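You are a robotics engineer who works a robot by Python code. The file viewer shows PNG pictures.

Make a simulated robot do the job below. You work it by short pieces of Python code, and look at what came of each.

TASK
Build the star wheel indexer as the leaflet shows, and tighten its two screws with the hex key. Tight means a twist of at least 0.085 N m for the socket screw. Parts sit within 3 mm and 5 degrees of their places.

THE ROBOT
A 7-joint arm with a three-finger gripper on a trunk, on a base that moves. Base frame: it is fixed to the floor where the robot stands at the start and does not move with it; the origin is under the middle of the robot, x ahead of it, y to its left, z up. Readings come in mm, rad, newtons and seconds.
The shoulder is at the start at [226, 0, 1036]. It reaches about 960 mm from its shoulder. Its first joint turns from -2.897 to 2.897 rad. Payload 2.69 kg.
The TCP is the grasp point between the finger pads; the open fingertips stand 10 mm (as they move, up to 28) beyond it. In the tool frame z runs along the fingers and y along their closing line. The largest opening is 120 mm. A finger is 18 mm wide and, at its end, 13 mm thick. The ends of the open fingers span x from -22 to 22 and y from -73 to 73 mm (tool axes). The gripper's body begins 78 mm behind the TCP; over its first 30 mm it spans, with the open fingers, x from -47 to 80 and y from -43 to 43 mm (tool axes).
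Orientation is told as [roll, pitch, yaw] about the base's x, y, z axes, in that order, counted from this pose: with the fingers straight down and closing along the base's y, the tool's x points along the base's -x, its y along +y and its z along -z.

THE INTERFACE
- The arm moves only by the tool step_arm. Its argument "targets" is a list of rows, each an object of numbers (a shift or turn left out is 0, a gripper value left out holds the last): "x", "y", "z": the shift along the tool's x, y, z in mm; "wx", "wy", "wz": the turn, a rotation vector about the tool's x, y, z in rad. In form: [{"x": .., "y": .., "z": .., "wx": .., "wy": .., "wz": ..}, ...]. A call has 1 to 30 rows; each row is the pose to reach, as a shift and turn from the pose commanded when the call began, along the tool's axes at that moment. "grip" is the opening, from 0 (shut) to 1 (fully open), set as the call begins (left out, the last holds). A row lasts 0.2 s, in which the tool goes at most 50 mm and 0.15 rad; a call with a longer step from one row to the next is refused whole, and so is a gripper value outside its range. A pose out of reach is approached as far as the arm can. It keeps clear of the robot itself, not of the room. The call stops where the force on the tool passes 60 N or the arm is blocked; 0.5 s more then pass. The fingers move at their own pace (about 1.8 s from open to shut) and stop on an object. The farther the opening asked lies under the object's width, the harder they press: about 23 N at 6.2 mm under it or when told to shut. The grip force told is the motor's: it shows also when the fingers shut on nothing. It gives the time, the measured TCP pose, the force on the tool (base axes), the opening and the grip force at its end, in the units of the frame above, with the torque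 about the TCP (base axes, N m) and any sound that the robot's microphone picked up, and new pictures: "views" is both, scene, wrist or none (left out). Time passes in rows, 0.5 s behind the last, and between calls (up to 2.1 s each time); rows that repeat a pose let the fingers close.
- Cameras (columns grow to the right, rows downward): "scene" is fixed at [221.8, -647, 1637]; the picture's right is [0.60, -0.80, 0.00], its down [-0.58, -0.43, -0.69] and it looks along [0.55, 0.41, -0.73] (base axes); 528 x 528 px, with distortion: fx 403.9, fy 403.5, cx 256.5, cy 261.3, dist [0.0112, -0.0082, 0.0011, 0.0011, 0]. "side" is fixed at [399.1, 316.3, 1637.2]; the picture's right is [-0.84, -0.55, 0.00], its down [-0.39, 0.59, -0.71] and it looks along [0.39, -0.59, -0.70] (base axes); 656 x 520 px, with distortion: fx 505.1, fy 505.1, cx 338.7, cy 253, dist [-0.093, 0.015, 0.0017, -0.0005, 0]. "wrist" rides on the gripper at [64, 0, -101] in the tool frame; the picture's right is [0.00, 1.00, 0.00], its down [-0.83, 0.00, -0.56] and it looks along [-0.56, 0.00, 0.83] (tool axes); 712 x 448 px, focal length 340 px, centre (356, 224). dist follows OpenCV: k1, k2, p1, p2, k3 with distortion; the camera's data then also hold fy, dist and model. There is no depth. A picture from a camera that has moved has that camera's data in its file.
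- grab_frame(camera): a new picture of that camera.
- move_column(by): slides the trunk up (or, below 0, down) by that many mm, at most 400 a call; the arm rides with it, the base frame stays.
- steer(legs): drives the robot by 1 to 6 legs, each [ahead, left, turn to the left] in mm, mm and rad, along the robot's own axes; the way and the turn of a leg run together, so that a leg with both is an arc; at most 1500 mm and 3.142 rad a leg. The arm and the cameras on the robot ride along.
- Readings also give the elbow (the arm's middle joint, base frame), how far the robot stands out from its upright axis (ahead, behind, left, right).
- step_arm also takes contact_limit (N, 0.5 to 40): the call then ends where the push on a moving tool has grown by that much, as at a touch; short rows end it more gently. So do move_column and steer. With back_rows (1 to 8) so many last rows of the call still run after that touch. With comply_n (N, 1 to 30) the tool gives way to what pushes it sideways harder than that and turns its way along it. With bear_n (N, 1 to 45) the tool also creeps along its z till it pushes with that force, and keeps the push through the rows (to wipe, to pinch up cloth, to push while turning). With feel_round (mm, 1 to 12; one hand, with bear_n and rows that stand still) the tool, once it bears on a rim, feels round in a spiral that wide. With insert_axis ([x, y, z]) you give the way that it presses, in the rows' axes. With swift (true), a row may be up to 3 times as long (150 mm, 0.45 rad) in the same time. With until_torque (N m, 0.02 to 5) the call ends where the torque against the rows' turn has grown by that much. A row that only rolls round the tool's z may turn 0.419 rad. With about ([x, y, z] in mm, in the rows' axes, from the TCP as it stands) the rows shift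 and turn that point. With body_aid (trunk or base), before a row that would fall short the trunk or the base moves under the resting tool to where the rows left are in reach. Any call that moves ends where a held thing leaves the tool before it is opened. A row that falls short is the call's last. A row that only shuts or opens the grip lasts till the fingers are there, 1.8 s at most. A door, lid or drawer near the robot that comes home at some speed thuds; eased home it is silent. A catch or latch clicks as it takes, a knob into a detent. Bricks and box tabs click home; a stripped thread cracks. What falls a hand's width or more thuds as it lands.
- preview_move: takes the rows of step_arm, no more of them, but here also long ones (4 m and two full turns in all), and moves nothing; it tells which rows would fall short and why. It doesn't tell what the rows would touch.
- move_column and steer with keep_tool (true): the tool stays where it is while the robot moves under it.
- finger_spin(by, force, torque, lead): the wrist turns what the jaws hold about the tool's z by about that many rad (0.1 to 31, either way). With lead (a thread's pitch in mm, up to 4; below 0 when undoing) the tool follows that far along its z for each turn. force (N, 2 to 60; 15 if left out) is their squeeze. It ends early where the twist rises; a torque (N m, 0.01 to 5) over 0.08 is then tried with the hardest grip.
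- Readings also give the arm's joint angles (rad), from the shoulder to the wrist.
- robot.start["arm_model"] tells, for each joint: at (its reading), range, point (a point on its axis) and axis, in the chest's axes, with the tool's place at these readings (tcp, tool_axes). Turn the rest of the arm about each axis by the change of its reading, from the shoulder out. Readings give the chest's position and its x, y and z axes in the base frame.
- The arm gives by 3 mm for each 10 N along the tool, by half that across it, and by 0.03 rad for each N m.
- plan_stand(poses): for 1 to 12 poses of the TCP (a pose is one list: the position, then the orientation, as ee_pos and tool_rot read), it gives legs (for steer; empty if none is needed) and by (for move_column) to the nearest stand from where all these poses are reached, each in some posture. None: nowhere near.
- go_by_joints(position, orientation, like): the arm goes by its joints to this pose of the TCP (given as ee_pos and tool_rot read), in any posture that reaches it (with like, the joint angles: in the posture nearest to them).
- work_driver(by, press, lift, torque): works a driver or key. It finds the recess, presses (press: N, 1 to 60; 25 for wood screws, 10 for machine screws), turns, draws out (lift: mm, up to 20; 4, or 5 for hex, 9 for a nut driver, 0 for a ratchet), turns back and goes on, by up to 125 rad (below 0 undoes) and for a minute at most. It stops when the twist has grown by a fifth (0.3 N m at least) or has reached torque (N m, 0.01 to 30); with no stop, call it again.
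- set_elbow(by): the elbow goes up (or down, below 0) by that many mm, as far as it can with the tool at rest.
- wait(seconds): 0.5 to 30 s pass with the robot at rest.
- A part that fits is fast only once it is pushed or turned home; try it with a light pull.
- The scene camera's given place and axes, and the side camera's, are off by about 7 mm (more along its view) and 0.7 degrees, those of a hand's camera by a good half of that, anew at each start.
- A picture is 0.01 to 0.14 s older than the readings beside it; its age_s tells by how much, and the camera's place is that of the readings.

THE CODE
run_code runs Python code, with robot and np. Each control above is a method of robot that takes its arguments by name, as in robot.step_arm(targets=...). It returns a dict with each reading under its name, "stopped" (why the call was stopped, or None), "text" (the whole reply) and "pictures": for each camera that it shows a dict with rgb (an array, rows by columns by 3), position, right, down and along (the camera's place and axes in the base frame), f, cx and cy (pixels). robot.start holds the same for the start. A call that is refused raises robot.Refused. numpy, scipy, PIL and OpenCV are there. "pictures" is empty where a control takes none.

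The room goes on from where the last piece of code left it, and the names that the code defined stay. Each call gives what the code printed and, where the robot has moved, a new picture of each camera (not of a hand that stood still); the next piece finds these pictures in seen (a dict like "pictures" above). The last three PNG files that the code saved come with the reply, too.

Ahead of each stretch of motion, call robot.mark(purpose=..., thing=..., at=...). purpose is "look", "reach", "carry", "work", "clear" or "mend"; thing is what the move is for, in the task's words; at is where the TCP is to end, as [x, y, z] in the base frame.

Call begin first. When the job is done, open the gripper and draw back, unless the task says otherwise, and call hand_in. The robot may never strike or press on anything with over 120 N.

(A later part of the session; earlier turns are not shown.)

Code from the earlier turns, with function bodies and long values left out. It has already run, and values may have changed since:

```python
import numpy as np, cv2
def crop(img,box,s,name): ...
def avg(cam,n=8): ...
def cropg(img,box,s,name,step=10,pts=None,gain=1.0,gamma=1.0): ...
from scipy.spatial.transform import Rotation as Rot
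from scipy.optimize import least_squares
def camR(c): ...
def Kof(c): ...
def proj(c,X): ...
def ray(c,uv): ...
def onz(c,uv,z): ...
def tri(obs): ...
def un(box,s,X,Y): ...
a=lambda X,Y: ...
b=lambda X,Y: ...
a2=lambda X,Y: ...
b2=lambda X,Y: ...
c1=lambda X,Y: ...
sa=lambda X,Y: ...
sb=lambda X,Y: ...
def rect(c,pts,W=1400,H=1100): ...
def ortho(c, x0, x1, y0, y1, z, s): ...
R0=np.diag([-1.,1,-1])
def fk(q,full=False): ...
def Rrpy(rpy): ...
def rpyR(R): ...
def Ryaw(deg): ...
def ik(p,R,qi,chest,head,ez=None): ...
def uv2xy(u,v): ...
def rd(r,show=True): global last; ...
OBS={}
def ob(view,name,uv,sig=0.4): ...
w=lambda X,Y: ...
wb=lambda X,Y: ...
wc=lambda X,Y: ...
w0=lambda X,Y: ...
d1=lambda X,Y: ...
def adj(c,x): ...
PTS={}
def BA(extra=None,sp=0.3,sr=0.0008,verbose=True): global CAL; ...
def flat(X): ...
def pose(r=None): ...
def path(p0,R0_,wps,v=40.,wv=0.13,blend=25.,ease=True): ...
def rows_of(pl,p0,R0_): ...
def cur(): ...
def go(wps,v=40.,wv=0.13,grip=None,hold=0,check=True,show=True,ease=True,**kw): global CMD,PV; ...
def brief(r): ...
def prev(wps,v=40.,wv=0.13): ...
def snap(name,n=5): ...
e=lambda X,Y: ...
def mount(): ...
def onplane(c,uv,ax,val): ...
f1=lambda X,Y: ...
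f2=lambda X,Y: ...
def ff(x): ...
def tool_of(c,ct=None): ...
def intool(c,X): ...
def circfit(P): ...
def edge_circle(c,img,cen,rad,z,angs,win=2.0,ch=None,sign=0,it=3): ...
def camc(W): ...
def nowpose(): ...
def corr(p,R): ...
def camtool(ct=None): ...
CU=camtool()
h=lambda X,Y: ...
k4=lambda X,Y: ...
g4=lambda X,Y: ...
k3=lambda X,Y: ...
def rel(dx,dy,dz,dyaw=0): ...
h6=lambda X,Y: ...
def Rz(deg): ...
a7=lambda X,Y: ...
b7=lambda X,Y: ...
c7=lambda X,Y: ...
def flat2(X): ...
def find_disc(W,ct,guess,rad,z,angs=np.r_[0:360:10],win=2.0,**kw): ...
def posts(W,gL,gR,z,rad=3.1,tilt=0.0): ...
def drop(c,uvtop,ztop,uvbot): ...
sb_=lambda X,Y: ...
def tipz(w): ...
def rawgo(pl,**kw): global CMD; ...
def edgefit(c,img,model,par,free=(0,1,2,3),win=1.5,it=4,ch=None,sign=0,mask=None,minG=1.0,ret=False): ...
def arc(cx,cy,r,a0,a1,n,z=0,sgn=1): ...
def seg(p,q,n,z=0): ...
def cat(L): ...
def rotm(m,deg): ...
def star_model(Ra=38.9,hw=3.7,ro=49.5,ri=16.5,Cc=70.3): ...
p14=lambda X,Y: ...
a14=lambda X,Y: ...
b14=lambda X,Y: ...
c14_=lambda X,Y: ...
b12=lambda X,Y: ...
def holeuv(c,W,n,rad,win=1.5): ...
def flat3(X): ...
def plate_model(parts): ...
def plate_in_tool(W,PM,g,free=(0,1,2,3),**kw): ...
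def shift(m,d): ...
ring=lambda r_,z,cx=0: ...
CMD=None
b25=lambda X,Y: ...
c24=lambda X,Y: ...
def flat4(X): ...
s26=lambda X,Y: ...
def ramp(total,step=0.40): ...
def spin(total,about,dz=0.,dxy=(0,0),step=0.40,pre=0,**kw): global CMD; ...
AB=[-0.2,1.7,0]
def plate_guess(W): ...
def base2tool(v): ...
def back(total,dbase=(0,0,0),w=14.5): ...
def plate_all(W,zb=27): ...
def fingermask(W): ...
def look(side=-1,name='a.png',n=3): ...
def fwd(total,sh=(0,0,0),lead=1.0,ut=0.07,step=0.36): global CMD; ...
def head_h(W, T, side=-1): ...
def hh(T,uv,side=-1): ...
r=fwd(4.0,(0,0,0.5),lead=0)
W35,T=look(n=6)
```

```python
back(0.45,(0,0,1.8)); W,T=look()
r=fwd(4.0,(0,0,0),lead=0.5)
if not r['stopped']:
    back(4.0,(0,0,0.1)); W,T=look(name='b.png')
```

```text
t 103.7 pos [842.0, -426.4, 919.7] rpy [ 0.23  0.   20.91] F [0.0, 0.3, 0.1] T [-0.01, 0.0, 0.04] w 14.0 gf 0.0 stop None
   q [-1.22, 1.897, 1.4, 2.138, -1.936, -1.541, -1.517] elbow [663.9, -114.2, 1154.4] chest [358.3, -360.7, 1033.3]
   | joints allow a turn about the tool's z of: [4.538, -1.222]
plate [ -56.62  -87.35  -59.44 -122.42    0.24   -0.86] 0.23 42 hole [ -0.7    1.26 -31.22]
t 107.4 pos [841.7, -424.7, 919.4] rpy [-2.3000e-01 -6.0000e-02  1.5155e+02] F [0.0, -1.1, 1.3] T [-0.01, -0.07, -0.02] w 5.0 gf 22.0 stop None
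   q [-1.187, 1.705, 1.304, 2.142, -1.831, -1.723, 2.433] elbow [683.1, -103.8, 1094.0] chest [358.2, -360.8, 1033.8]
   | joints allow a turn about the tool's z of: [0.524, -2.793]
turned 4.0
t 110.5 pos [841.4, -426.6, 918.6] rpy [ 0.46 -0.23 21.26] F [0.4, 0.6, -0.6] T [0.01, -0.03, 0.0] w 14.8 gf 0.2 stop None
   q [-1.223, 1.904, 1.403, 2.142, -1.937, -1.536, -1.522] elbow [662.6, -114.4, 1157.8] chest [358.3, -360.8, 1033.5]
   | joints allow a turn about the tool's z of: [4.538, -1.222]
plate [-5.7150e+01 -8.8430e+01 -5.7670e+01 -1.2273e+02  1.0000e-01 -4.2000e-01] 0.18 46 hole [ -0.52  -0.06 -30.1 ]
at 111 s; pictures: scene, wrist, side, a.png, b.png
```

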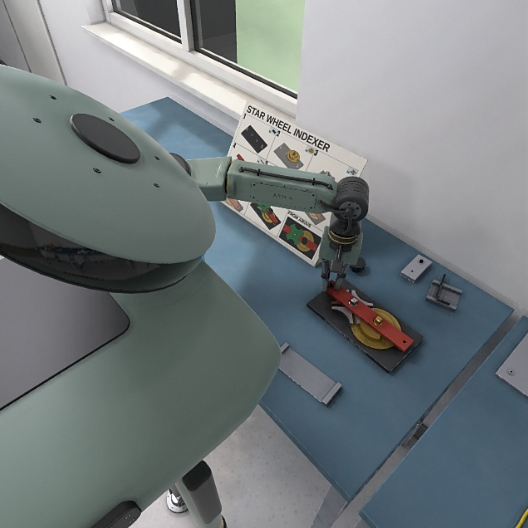

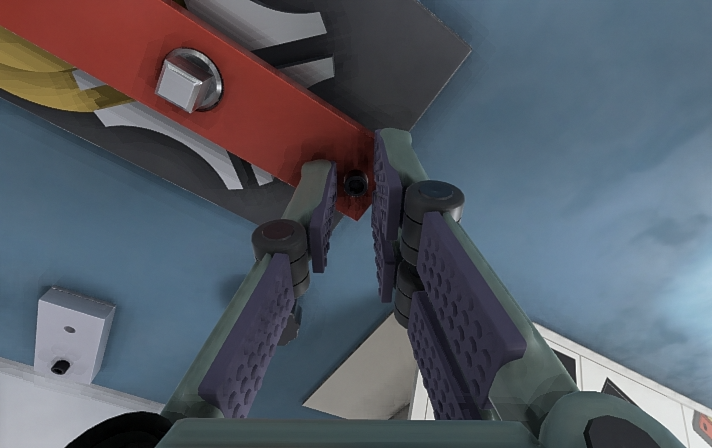

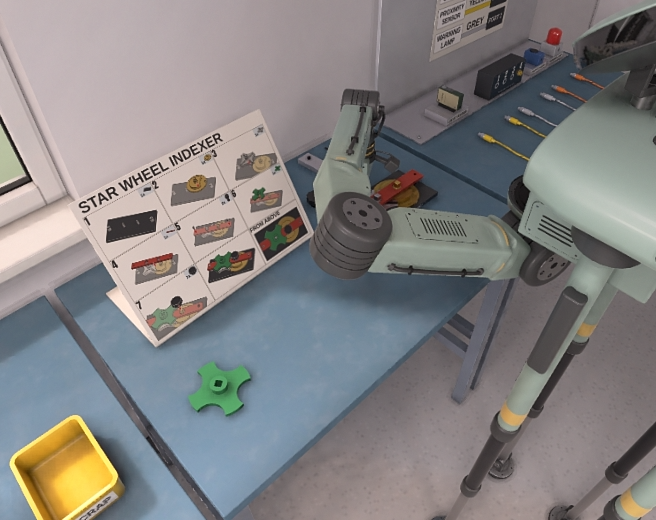

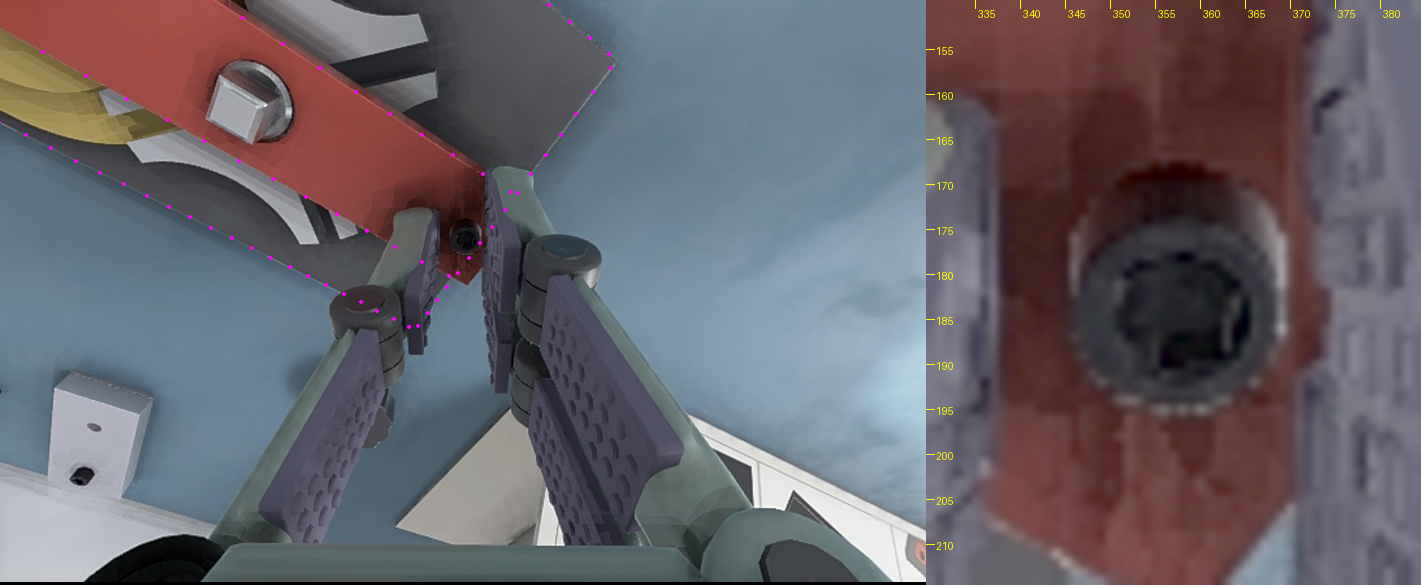

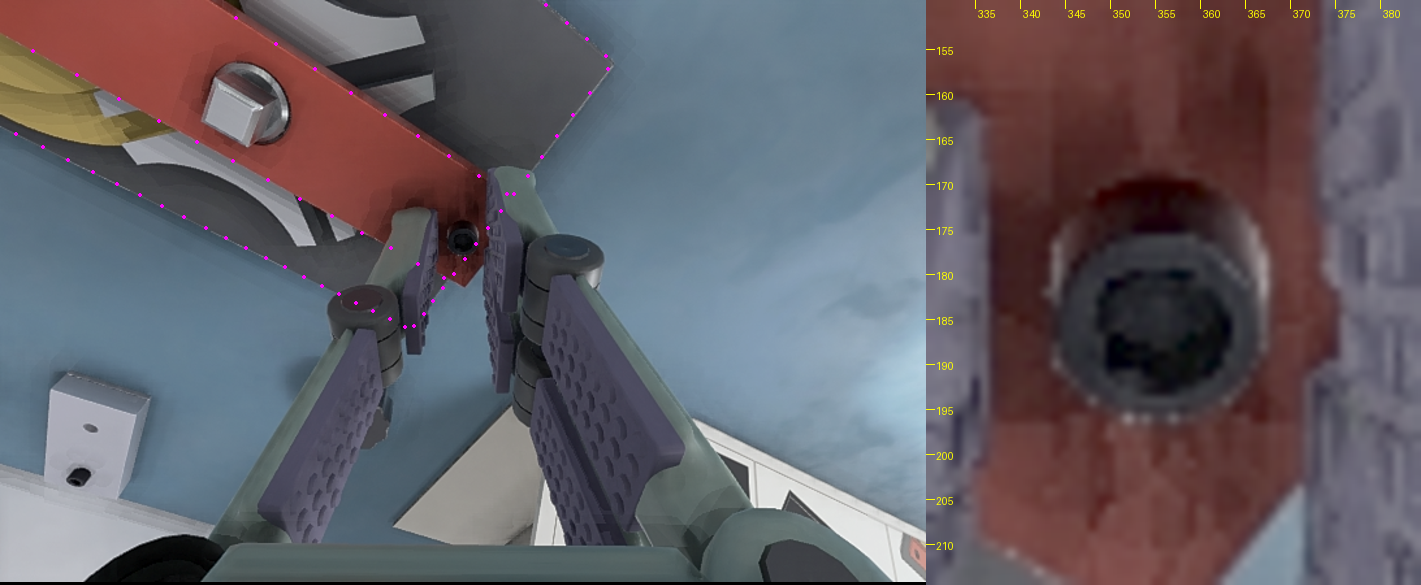

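```python
print(hh(T,(355.3,185.7)))
sh=(-0.2,-0.5,0.5)
for i in range(3):
    r=fwd(4.0,sh,lead=0,ut=0.06)
    if r['stopped']: break
    back(4.0); W,T=look(); hz=T((-105.1,0,27)); sh=(0.3*hz[0],0.3*(hz[1]-1.4),float(np.clip(0.7*(hz[2]+30.7),-0.5,1)))
```

```text
7.75
t 113.5 pos [839.2, -425.6, 919.9] rpy [-1.1000e-01  1.7000e-01 -1.1104e+02] F [-1.2, 0.8, 0.4] T [-0.01, 0.0, 0.0] w 5.3 gf 21.4 stop stopped in row 11: the torque grew by the amount asked; the commanded pose is now the measured one
   q [-1.187, 1.705, 1.293, 2.147, -1.836, -1.728, 0.728] elbow [686.2, -106.0, 1089.2] chest [357.5, -360.6, 1032.2]
   | joints allow a turn about the tool's z of: [2.269, -2.793]
   | stopped in row 11: the torque grew by the amount asked; the commanded pose is now the measured one
turned 2.31
at 113 s; pictures: scene, wrist, side
```

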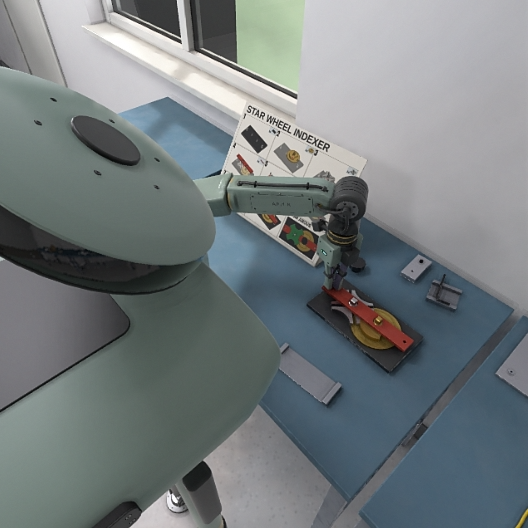

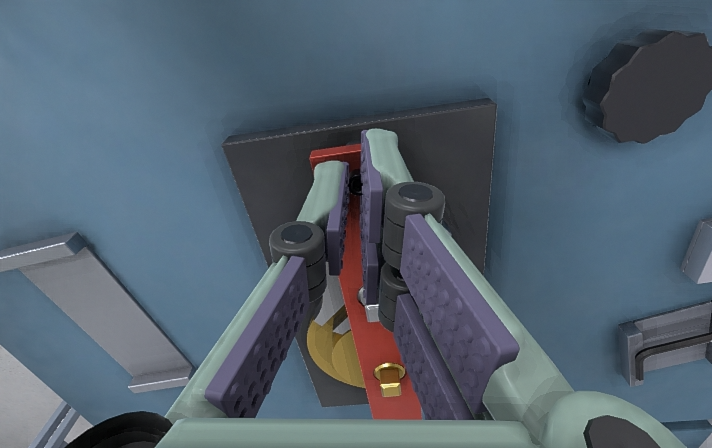

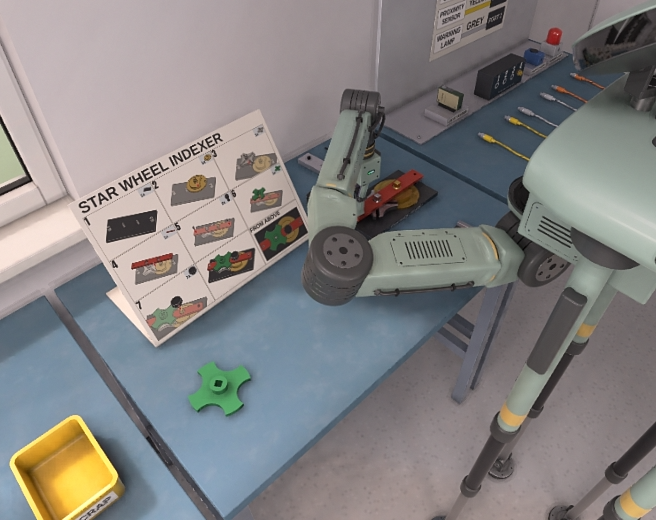

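```python
W36,T=look(n=4); print(hh(T,(357.7,186.5)))
Ra=pose()[1]
spin(0.5,AB,step=0.07,until_torque=0.06)
print('turned',np.arctan2(*(Ra.T@pose()[1])[[1,0],0]))
```

```text
plate [ 1.0426e+02  1.8160e+01 -5.7520e+01  9.0000e+00 -8.0000e-02 -1.3000e-01] 0.18 46 hole [  0.39   1.76 -30.73]
7.2
t 114.3 pos [839.2, -425.5, 919.9] rpy [ 6.0000e-02  1.1000e-01 -1.1293e+02] F [-0.8, 0.2, 0.3] T [-0.05, 0.01, 0.03] w 5.3 gf 22.1 stop stopped in row 2: the torque grew by the amount asked; the commanded pose is now the measured one
   q [-1.185, 1.698, 1.29, 2.149, -1.833, -1.735, 0.756] elbow [686.6, -104.2, 1084.6] chest [357.6, -360.6, 1032.2]
   | joints allow a turn about the tool's z of: [2.269, -2.793]
   | stopped in row 2: the torque grew by the amount asked; the commanded pose is now the measured one
turned 0.03300188012156704
at 114 s; pictures: scene, wrist, side, a.png
```

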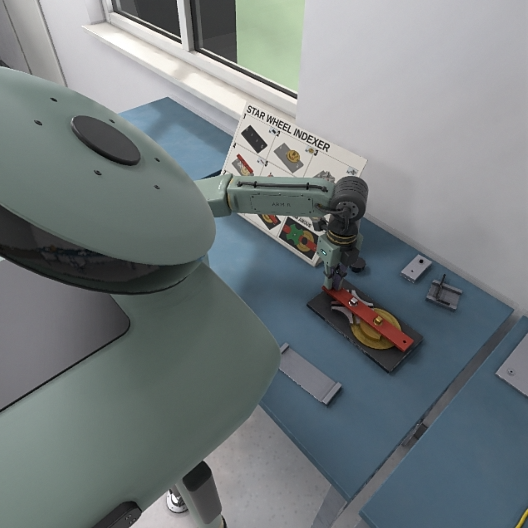

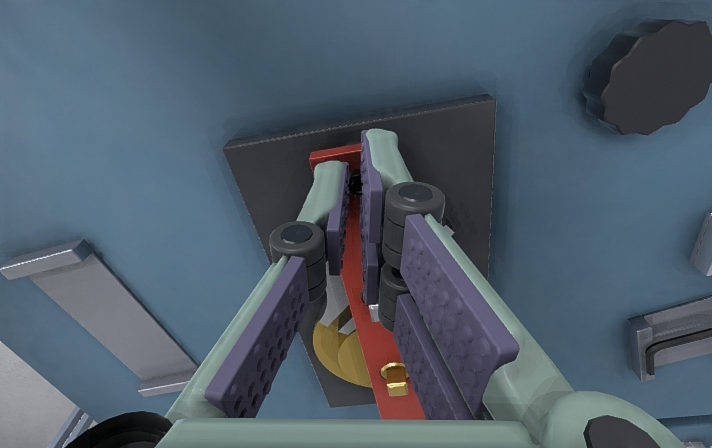

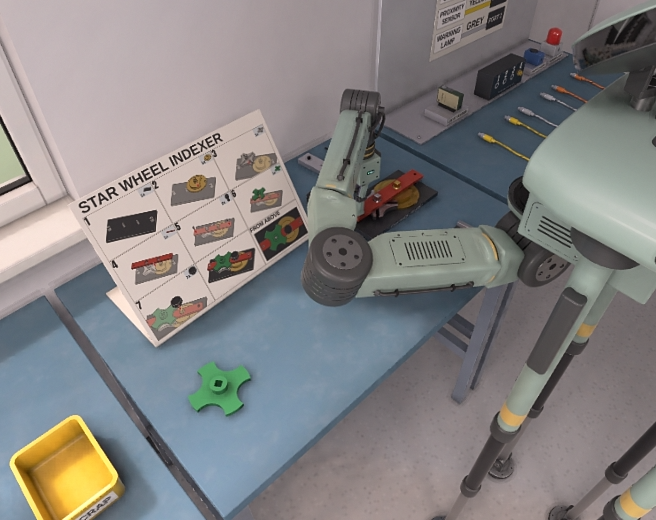

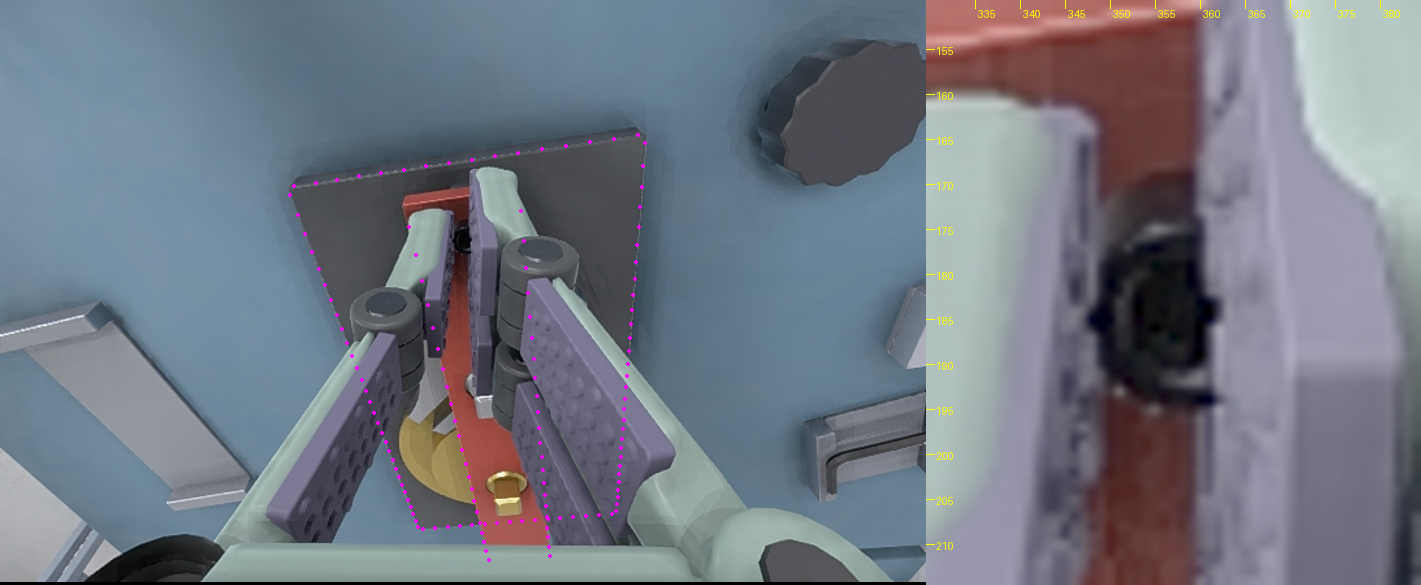

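```python
spin(-0.42,AB,step=0.2)
p0,Ra=pose()
robot.mark(purpose='clear',thing='first socket screw',at=[float(p0[0]),float(p0[1]),945])
rawgo([(p0,Ra),(p0+[0,0,4],Ra),(p0+[0,0,12],Ra)],grip=18/120)
WL,T=look(n=8,name='a.png'); WL['ee']=(np.array(last['ee_pos']),np.array(last['tool_rot']))
sF=PTS['scrF'].copy()
robot.mark(purpose='reach',thing='second socket screw',at=[float(sF[0]),float(sF[1]),892])
tp=np.r_[sF[:2]-(Rz(-102.3)@np.array([0,1.6,0]))[:2],915]
go([(CMD[0]+[20,-12,14],Ryaw(-92)),(tp+[-20,12,10],Ryaw(-102.3)),(tp,Ryaw(-102.3))],v=38,hold=1)
W37=snap('W37',5); cropg(W37['rgb'],(200,80,460,240),5,'b.png',gamma=0.6)
```

```text
t 115.7 pos [839.3, -427.3, 919.7] rpy [ 6.000e-02  1.100e-01 -8.858e+01] F [-0.5, -1.0, -2.0] T [-0.08, -0.01, 0.01] w 5.3 gf 22.1 stop None
   q [-1.196, 1.742, 1.309, 2.147, -1.859, -1.693, 0.344] elbow [677.2, -104.0, 1098.3] chest [358.3, -359.5, 1031.2]
   | joints allow a turn about the tool's z of: [2.618, -2.443]
t 117.0 pos [838.8, -426.1, 930.8] rpy [ 6.000e-02  1.100e-01 -8.858e+01] F [-0.1, -0.1, 0.0] T [-0.01, 0.01, 0.03] w 18.3 gf 0.2 stop None
   q [-1.196, 1.752, 1.285, 2.136, -1.88, -1.71, 0.347] elbow [680.2, -105.8, 1108.5] chest [358.2, -359.4, 1031.3]
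   | joints allow a turn about the tool's z of: [2.618, -2.094]
plate [ 1.0369e+02 -2.2760e+01 -6.9130e+01 -1.3470e+01  4.5000e-01 -5.0000e-02] 0.2 52 hole [  1.46   1.52 -42.03]
t 119.4 pos [1079.2, -566.2, 915.5] rpy [  -0.11   -0.23 -102.22] F [-0.2, 0.1, 0.0] T [0.02, 0.0, 0.03] w 18.3 gf 0.0 stop None
   q [-0.442, 1.731, 1.489, 1.021, -1.669, -1.724, 0.977] elbow [810.7, -334.1, 1092.3] chest [358.6, -360.3, 1032.7]
   | joints allow a turn about the tool's z of: [1.92, -4.014]
W37 cam in tool [  62.92    2.56 -100.96] [ 5.3e-03  1.0e+00 -8.0e-04]
at 119 s; pictures: scene, wrist, side, a.png, b.png
```

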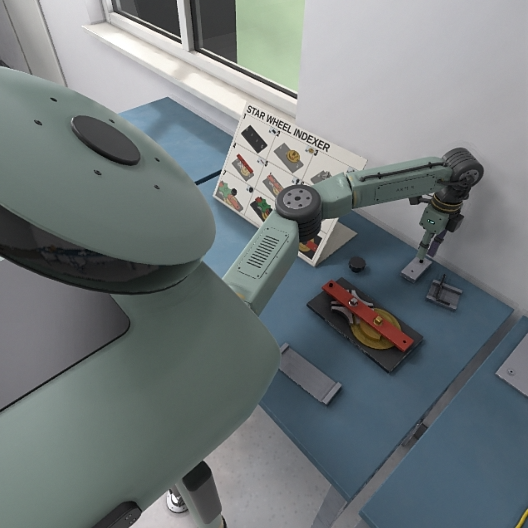

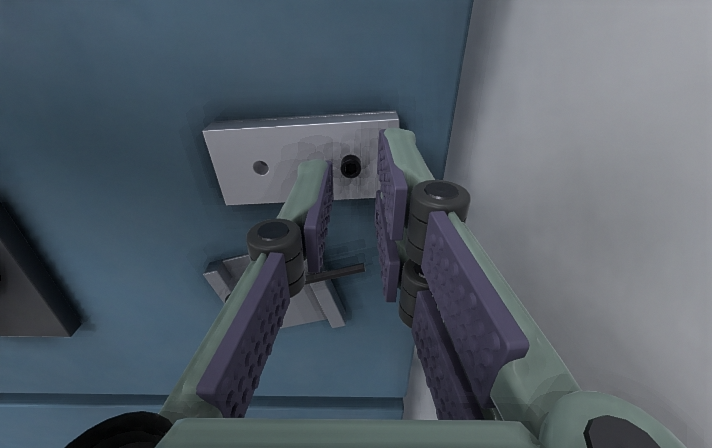

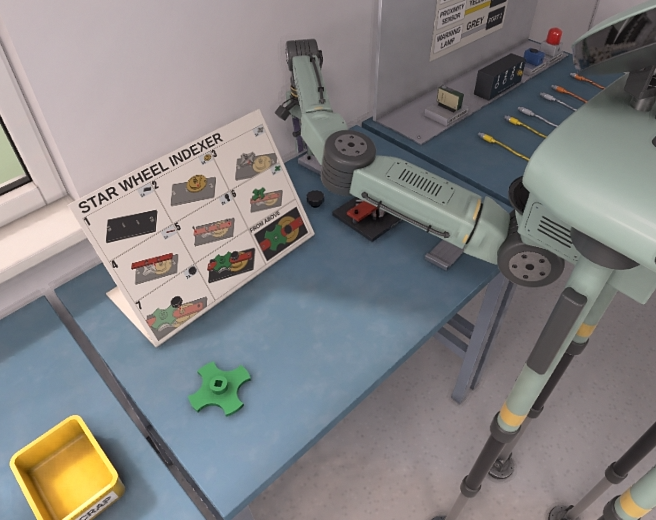

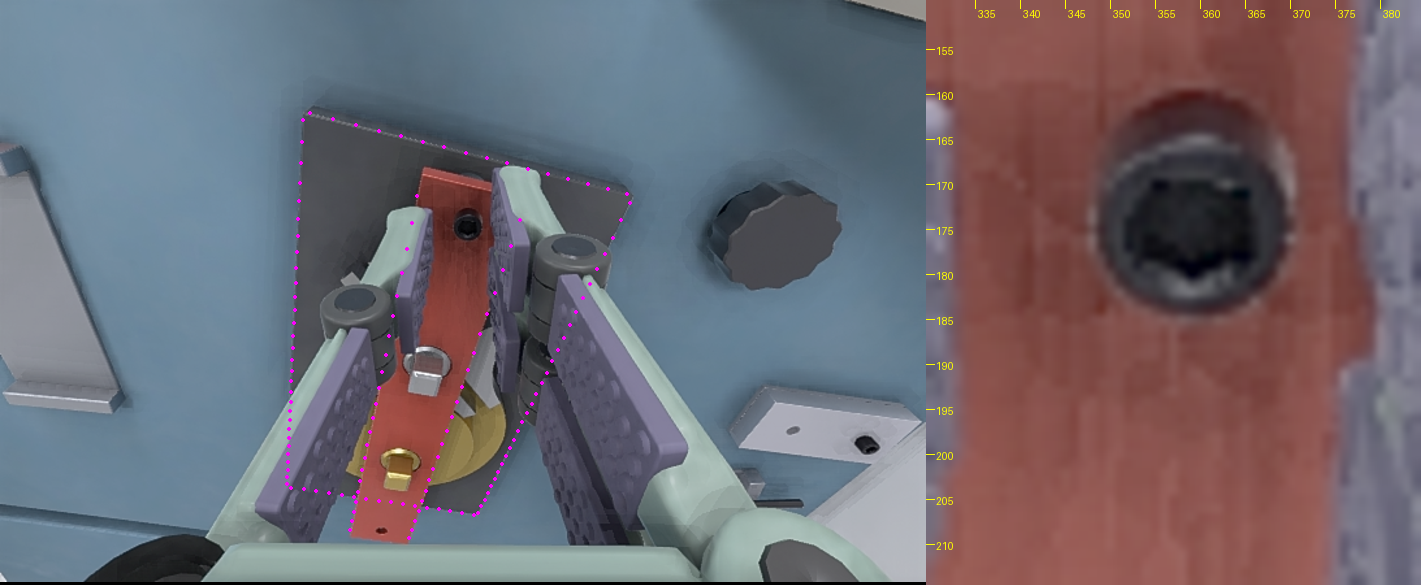

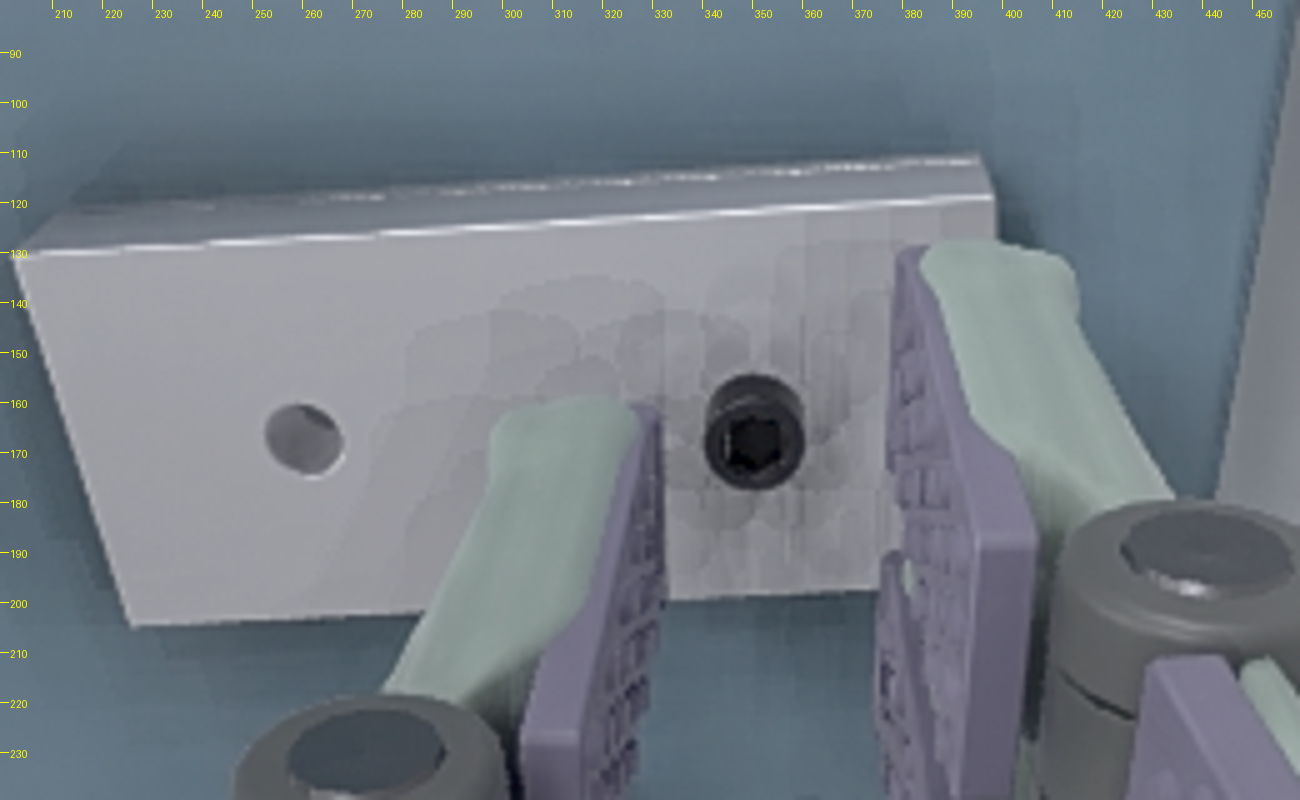

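```python
b37=lambda X,Y: un((200,80),5,X,Y)
for k,p in {'blk4':b37(14,257),'blk3':b37(131,628),'blk1':b37(995,199),'scrF':b37(754,443),'holeN':b37(304,442)}.items(): ob('W37',k,p,0.35)
cropg(W37['rgb'],(190,235,400,345),6.5,'a.png',gamma=0.6)
def pnp(obs,z0,par0=None):
    names=list(obs); X=np.array([PTS[n] for n in names]); U=np.array([obs[n] for n in names]); c=camc(W37); p,R=tool_of(c)
    def f(x): 
        Rr=Rot.from_rotvec(x[3:]).as_matrix()@R@R0; return np.r_[((proj(CU,(X-p-x[:3])@Rr)-U)/0.4).ravel(),x[3:]/0.003,x[:3]/3]
    s=least_squares(f,np.zeros(6)); x=s.x; Rr=Rot.from_rotvec(x[3:]).as_matrix()@R@R0; print(x.round(3),s.fun[:2*len(X)].round(1)); return lambda Y:(np.array(Y)-p-x[:3])@Rr
Tf=pnp({n:OBS[('W37',n)][0] for n in('blk4','blk3','blk1','scrF')},0)
print(Tf(PTS['scrF']),Tf(PTS['blk1']),Tf(PTS['blk4']))
zb=Tf(PTS['blk1'])[2]
hN=onz(CU,b37(304,442),zb); print('hole N',hN,onz(CU,b37(265,440),zb),onz(CU,b37(344,444),zb),onz(CU,b37(754,443),zb+6),onz(CU,b37(754,443),zb+7))
```

```text
[ 0.269 -0.319 -0.038  0.     0.     0.001] [-0.6 -0.6  0.8  0.3 -0.7 -0.1  0.7  0.4]
[  3.2396766   -1.9020321  -47.14933591] [-17.78035597  19.34487011 -53.76915558] [-11.63283344 -70.06469762 -53.96800265]
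hole N [  6.53563888 -46.04450905 -53.76915558] [  6.36309912 -49.8191588  -53.76915558] [  6.70738642 -42.16739451 -53.76915558] [  3.4409527   -2.0375948  -47.76915558] [  2.98312143  -2.02002508 -46.76915558]
at 119 s; pictures: a.png
```

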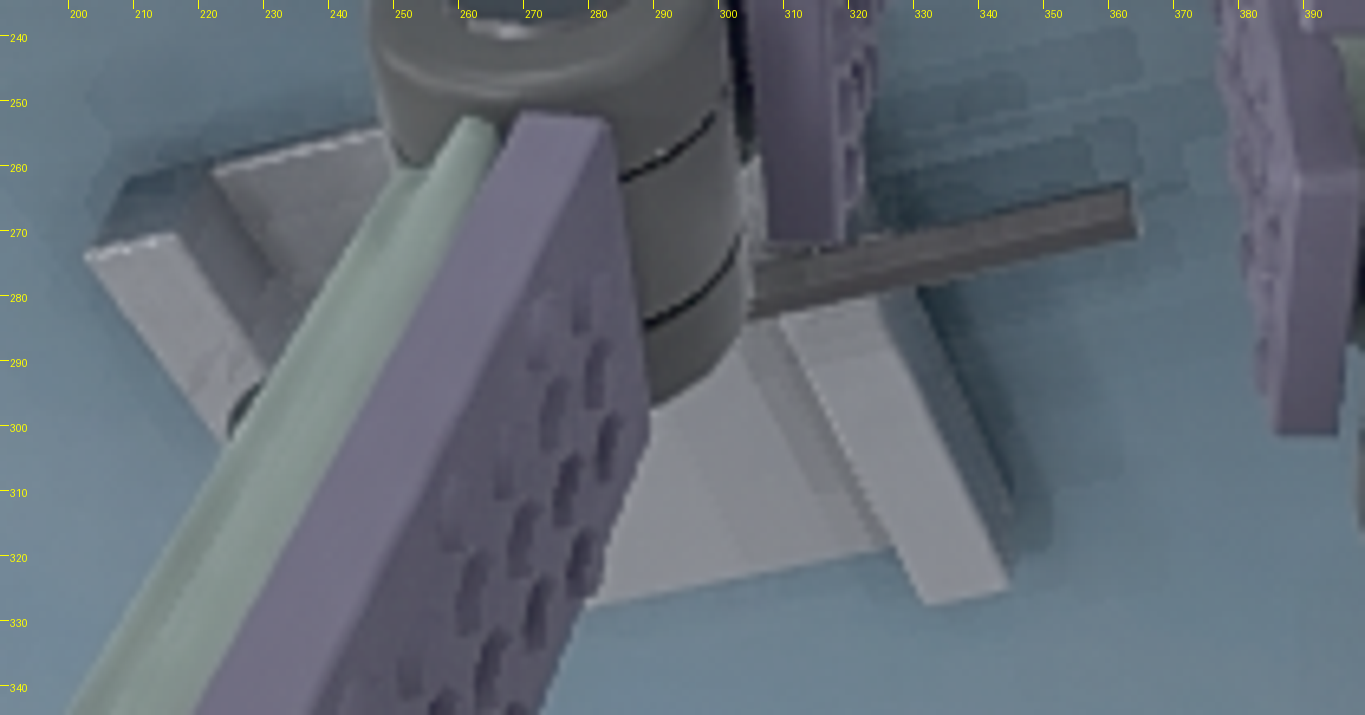

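```python
go([rel(2.6,-3.3,-10),rel(2.6,-3.3,-23.2)],v=12)
Wa,_=avg('wrist',3)
print(edge_circle(CU,Wa['f32'],(0.3,1.5),4.8,-23.6,np.r_[-90:91:10],win=2.2))
cropg(Wa['rgb'],(300,120,420,240),8,'a.png',gamma=0.6)
```

```text
t 120.5 pos [1075.5, -571.9, 893.0] rpy [   0.17   -0.11 -102.04] F [0.3, -0.9, -0.5] T [-0.02, 0.0, -0.02] w 18.3 gf 0.0 stop None
   q [-0.457, 1.726, 1.531, 1.07, -1.688, -1.677, 0.946] elbow [806.4, -330.5, 1082.9] chest [357.1, -360.1, 1029.1]
   | joints allow a turn about the tool's z of: [1.92, -4.014]
(array([  5.15394283,  -0.43172933, -23.6       ]), np.float64(2.4726280132975926), np.float64(0.8770951488429015))
at 121 s; pictures: scene, wrist, side, a.png
```

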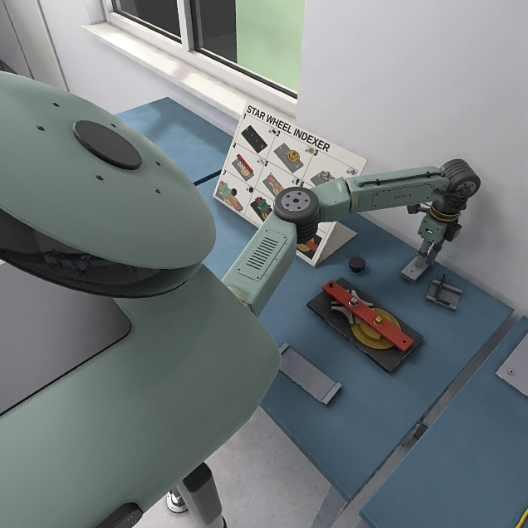

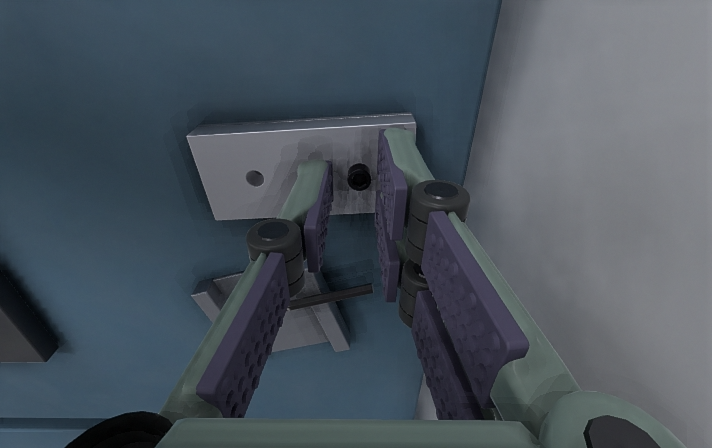

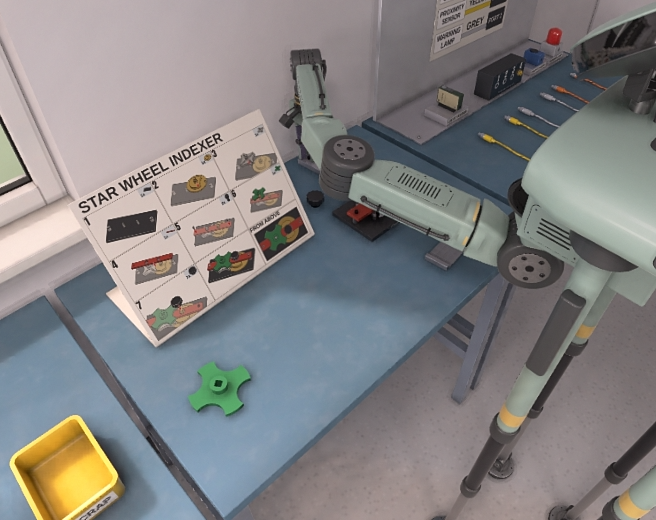

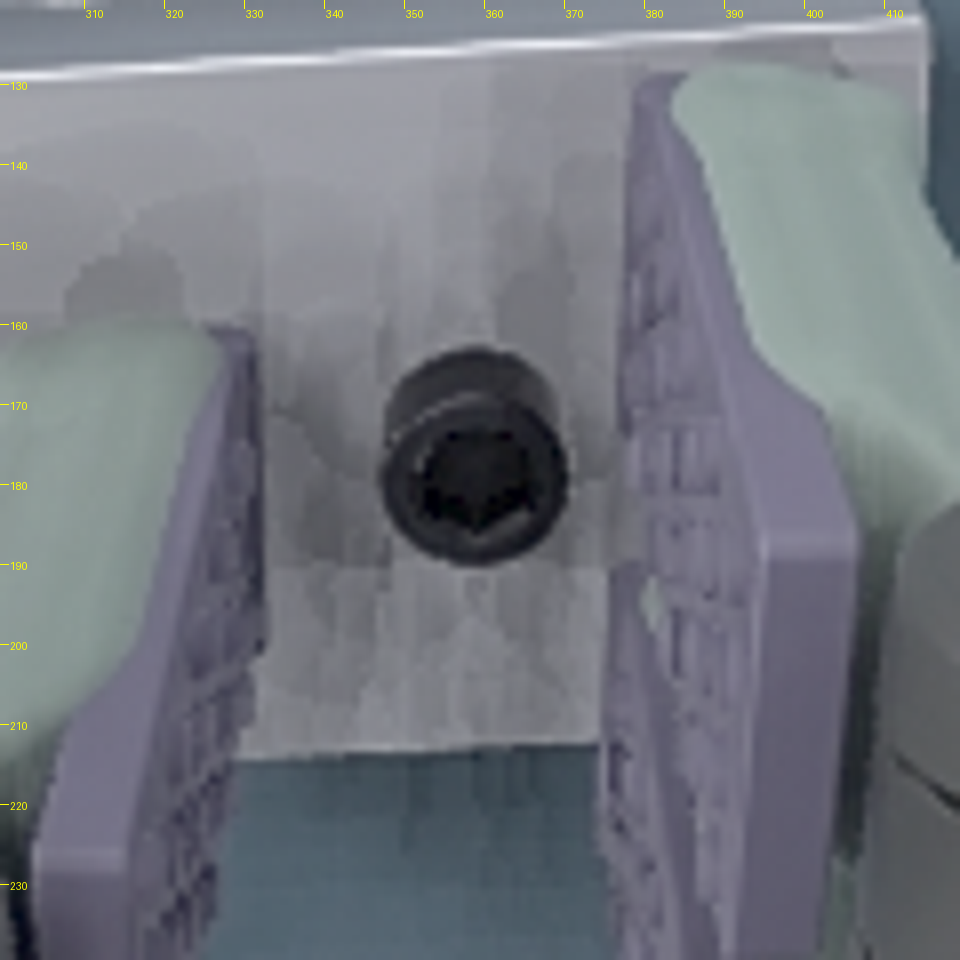

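```python
def headtop(W,z=-23.6,g=(357,185)):
    I=W['f32'].mean(2); x0,y0=int(g[0]),int(g[1]); sub=I[y0-30:y0+25,x0-16:x0+17]; thr=0.5*(np.percentile(sub,10)+np.percentile(sub,60))
    m=(sub<thr).astype(np.uint8); n,lab,st,_=cv2.connectedComponentsWithStats(m); k=lab[30,16] if lab[30,16] else 1+st[1:,4].argmax()
    ys,xs=np.nonzero(lab==k); far=ys.max()+0.5+y0-30; col=xs[ys>ys.max()-8].mean()+x0-16
    return onz(CU,(col,far),z)-[4.75,0,0],(col,far)
print(headtop(Wa,g=(358,179)))
go([rel(-1.9,0,-0.5)],v=2,ease=False,hold=1)
Wa,_=avg('wrist',3); print(headtop(Wa))
cropg(Wa['rgb'],(300,120,420,240),8,'a.png',gamma=0.6)
```

```text
(array([ -2.50937247,   1.89131305, -23.6       ]), (np.float64(358.9172932330827), np.float64(190.5)))
t 121.0 pos [1075.1, -570.5, 891.8] rpy [   0.23   -0.11 -102.04] F [-0.5, -0.3, 0.0] T [-0.02, -0.03, 0.04] w 18.3 gf 0.0 stop None
   q [-0.464, 1.724, 1.529, 1.08, -1.688, -1.676, 0.944] elbow [809.5, -326.8, 1088.5] chest [357.0, -359.9, 1029.1]
   | joints allow a turn about the tool's z of: [1.92, -4.014]
(array([ -0.66710686,   3.13087033, -23.6       ]), (np.float64(361.8768115942029), np.float64(194.5)))
at 121 s; pictures: scene, wrist, side, a.png
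```

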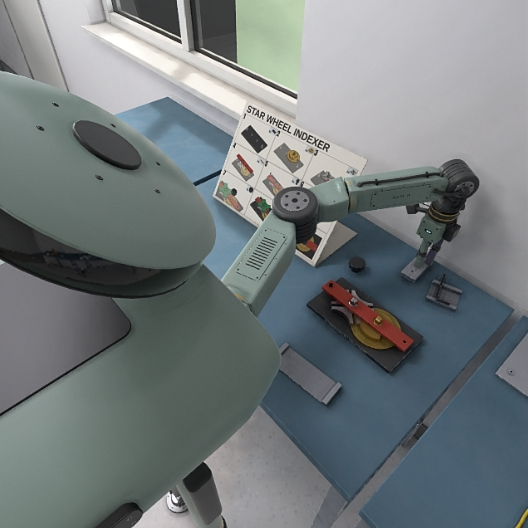

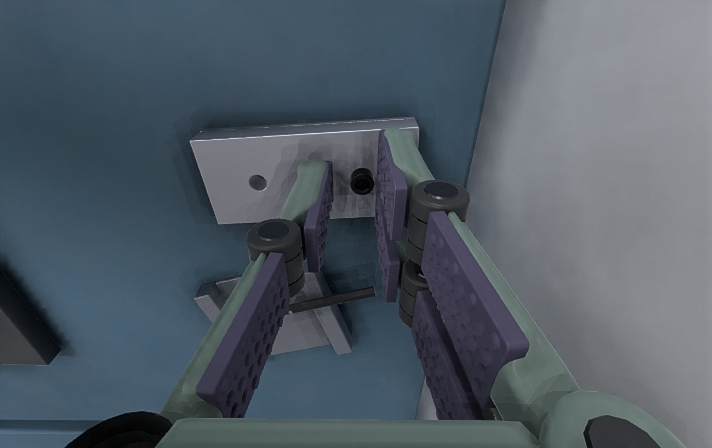

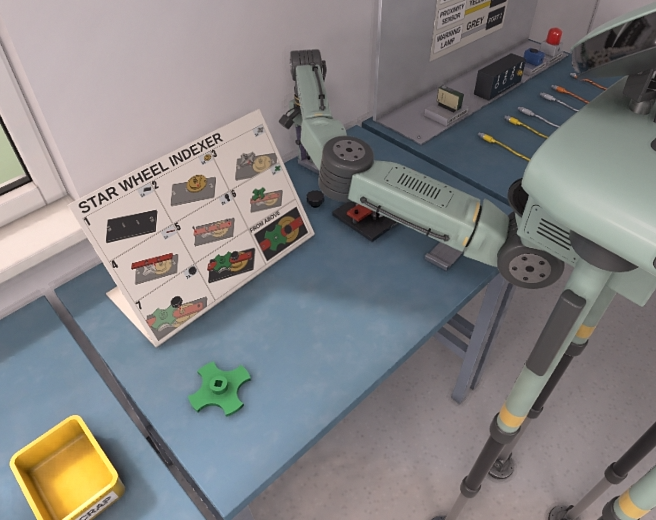

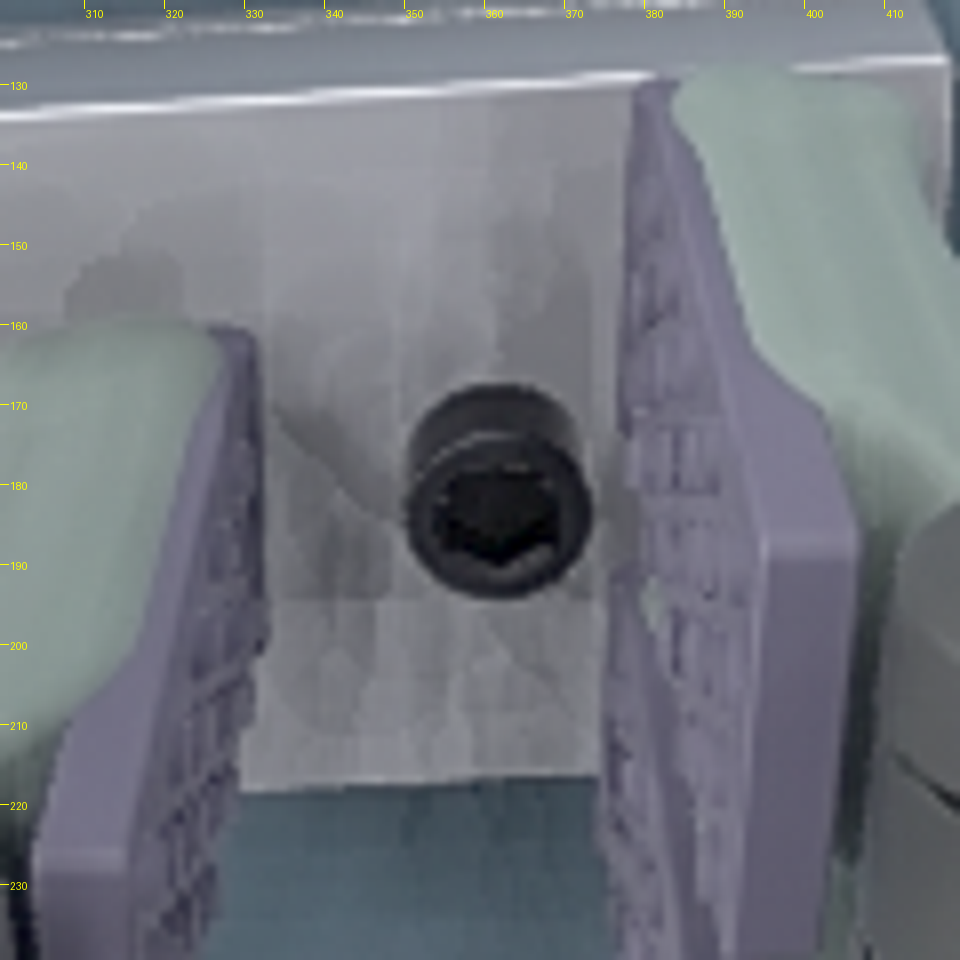

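```python
t=rel(-1.2,1.1,-0.3)
rawgo([t,t,t],grip=0.0)
Wa,_=avg('wrist',3); cropg(Wa['rgb'],(300,120,420,240),6,'a.png',gamma=0.6)
robot.mark(purpose='carry',thing='second socket screw',at=[797.5,-633.3,921])
if 4<last['width']<9:
    go([rel(0,0,20)],v=10)
    Wa,_=avg('wrist',3); cropg(Wa['rgb'],(300,120,420,240),6,'b.png',gamma=0.6)
```

```text
t 121.7 pos [1076.7, -568.8, 892.9] rpy [   0.17   -0.11 -102.04] F [0.6, 0.9, -0.2] T [0.04, 0.0, 0.02] w 5.5 gf 21.6 stop None
   q [-0.459, 1.724, 1.529, 1.066, -1.686, -1.677, 0.953] elbow [810.0, -330.2, 1082.8] chest [356.9, -360.0, 1029.1]
   | mean force: [0.05, 0.14, 1.13]
   | joints allow a turn about the tool's z of: [1.92, -4.014]
t 122.9 pos [1076.6, -569.4, 911.6] rpy [   0.17   -0.11 -102.04] F [-0.1, 0.6, 0.5] T [-0.01, 0.04, 0.0] w 5.1 gf 21.4 stop None
   q [-0.45, 1.745, 1.508, 1.047, -1.693, -1.709, 0.96] elbow [806.8, -329.4, 1090.7] chest [357.0, -360.0, 1029.1]
   | joints allow a turn about the tool's z of: [1.92, -4.014]
at 123 s; pictures: scene, wrist, side, a.png, b.png
```

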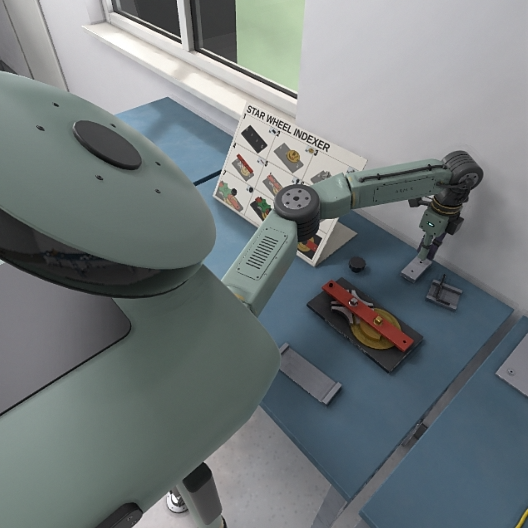

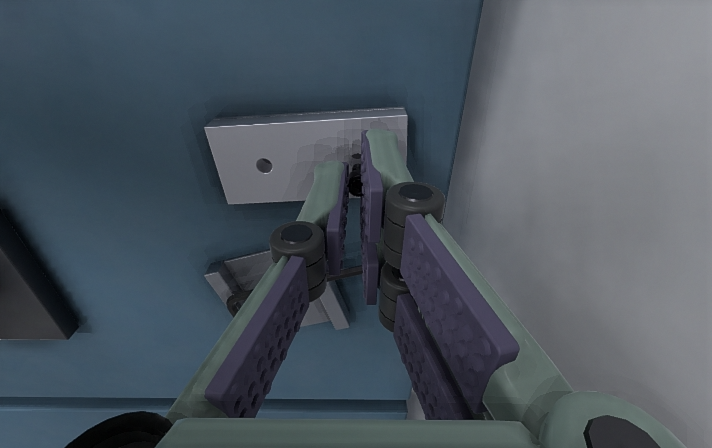

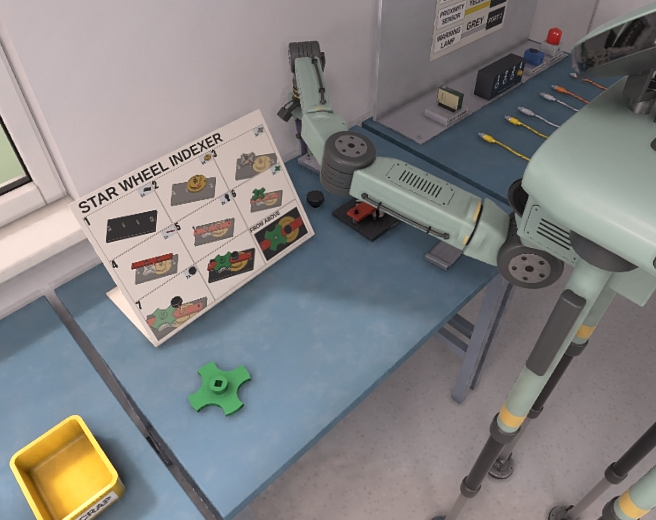

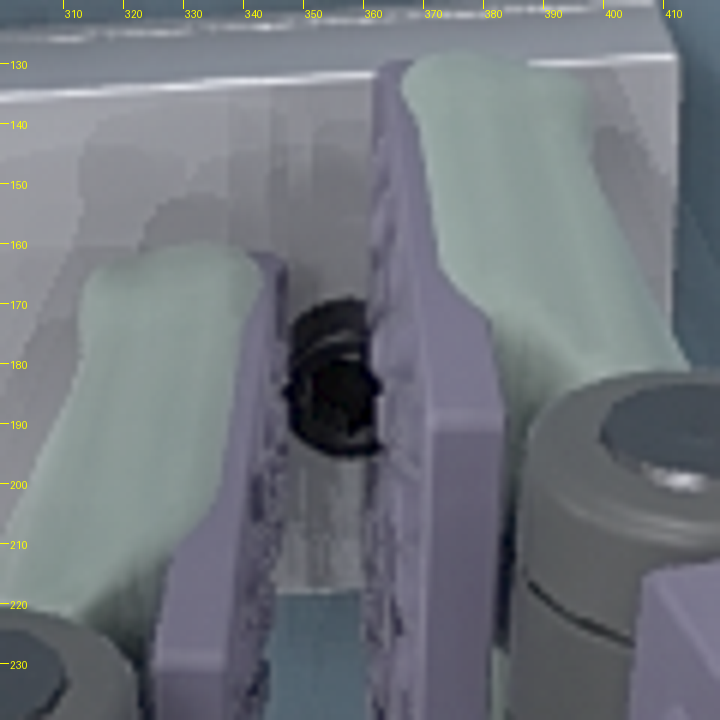

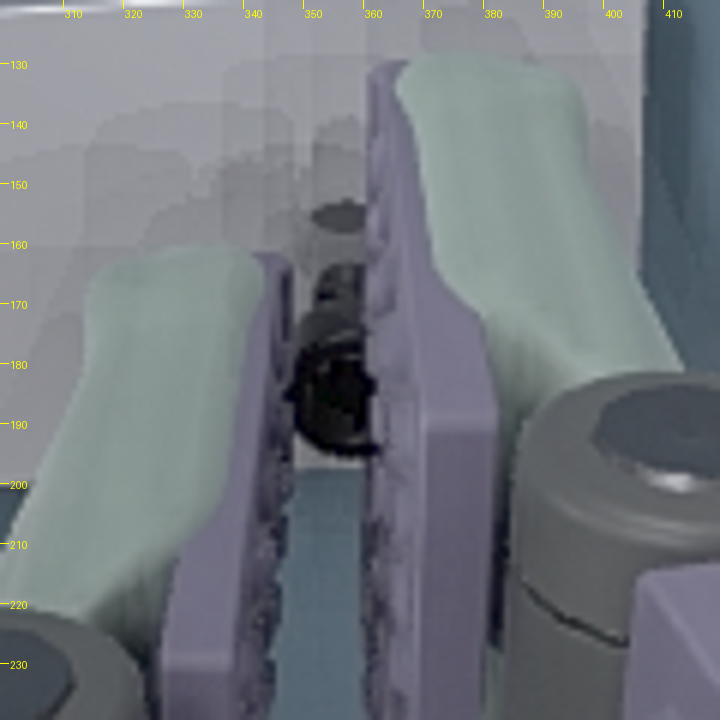

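```python
yaw=-102.3; tp=PTS['postR']-Rz(yaw)@np.array([0.2,1.8,0]); tp[2]=936
p0,Ra=CMD; off=CMD[0]-nowpose()[0]; print('cmd-meas',off)
tp=tp+np.r_[0.5*off[:2],0]
go([(p0+[-30,-6,26],Ra),(tp+[25,5,6],Ryaw(yaw)),(tp,Ryaw(yaw))],v=32,hold=1)
W38,T=look(side=1,n=5); cropg(W38['rgb'],(320,130,390,210),12,'b.png',gamma=0.7,step=5)
```

```text
cmd-meas [-1.72868058  0.55415186 -1.64840558]
t 125.5 pos [796.6, -630.1, 937.0] rpy [ 6.0000e-02  0.0000e+00 -1.0204e+02] F [-0.1, -0.5, -0.9] T [-0.01, 0.01, -0.02] w 5.1 gf 22.2 stop None
   q [-0.632, 1.831, 1.346, 2.011, -1.902, -1.656, 0.148] elbow [783.7, -273.4, 1127.9] chest [357.1, -359.4, 1030.0]
   | joints allow a turn about the tool's z of: [2.793, -3.316]
plate [-104.24    1.01  -75.24   -0.16   -0.21   -0.41] 0.16 38 hole [  0.67   0.82 -47.49]
at 125 s; pictures: scene, wrist, side, a.png, b.png
```

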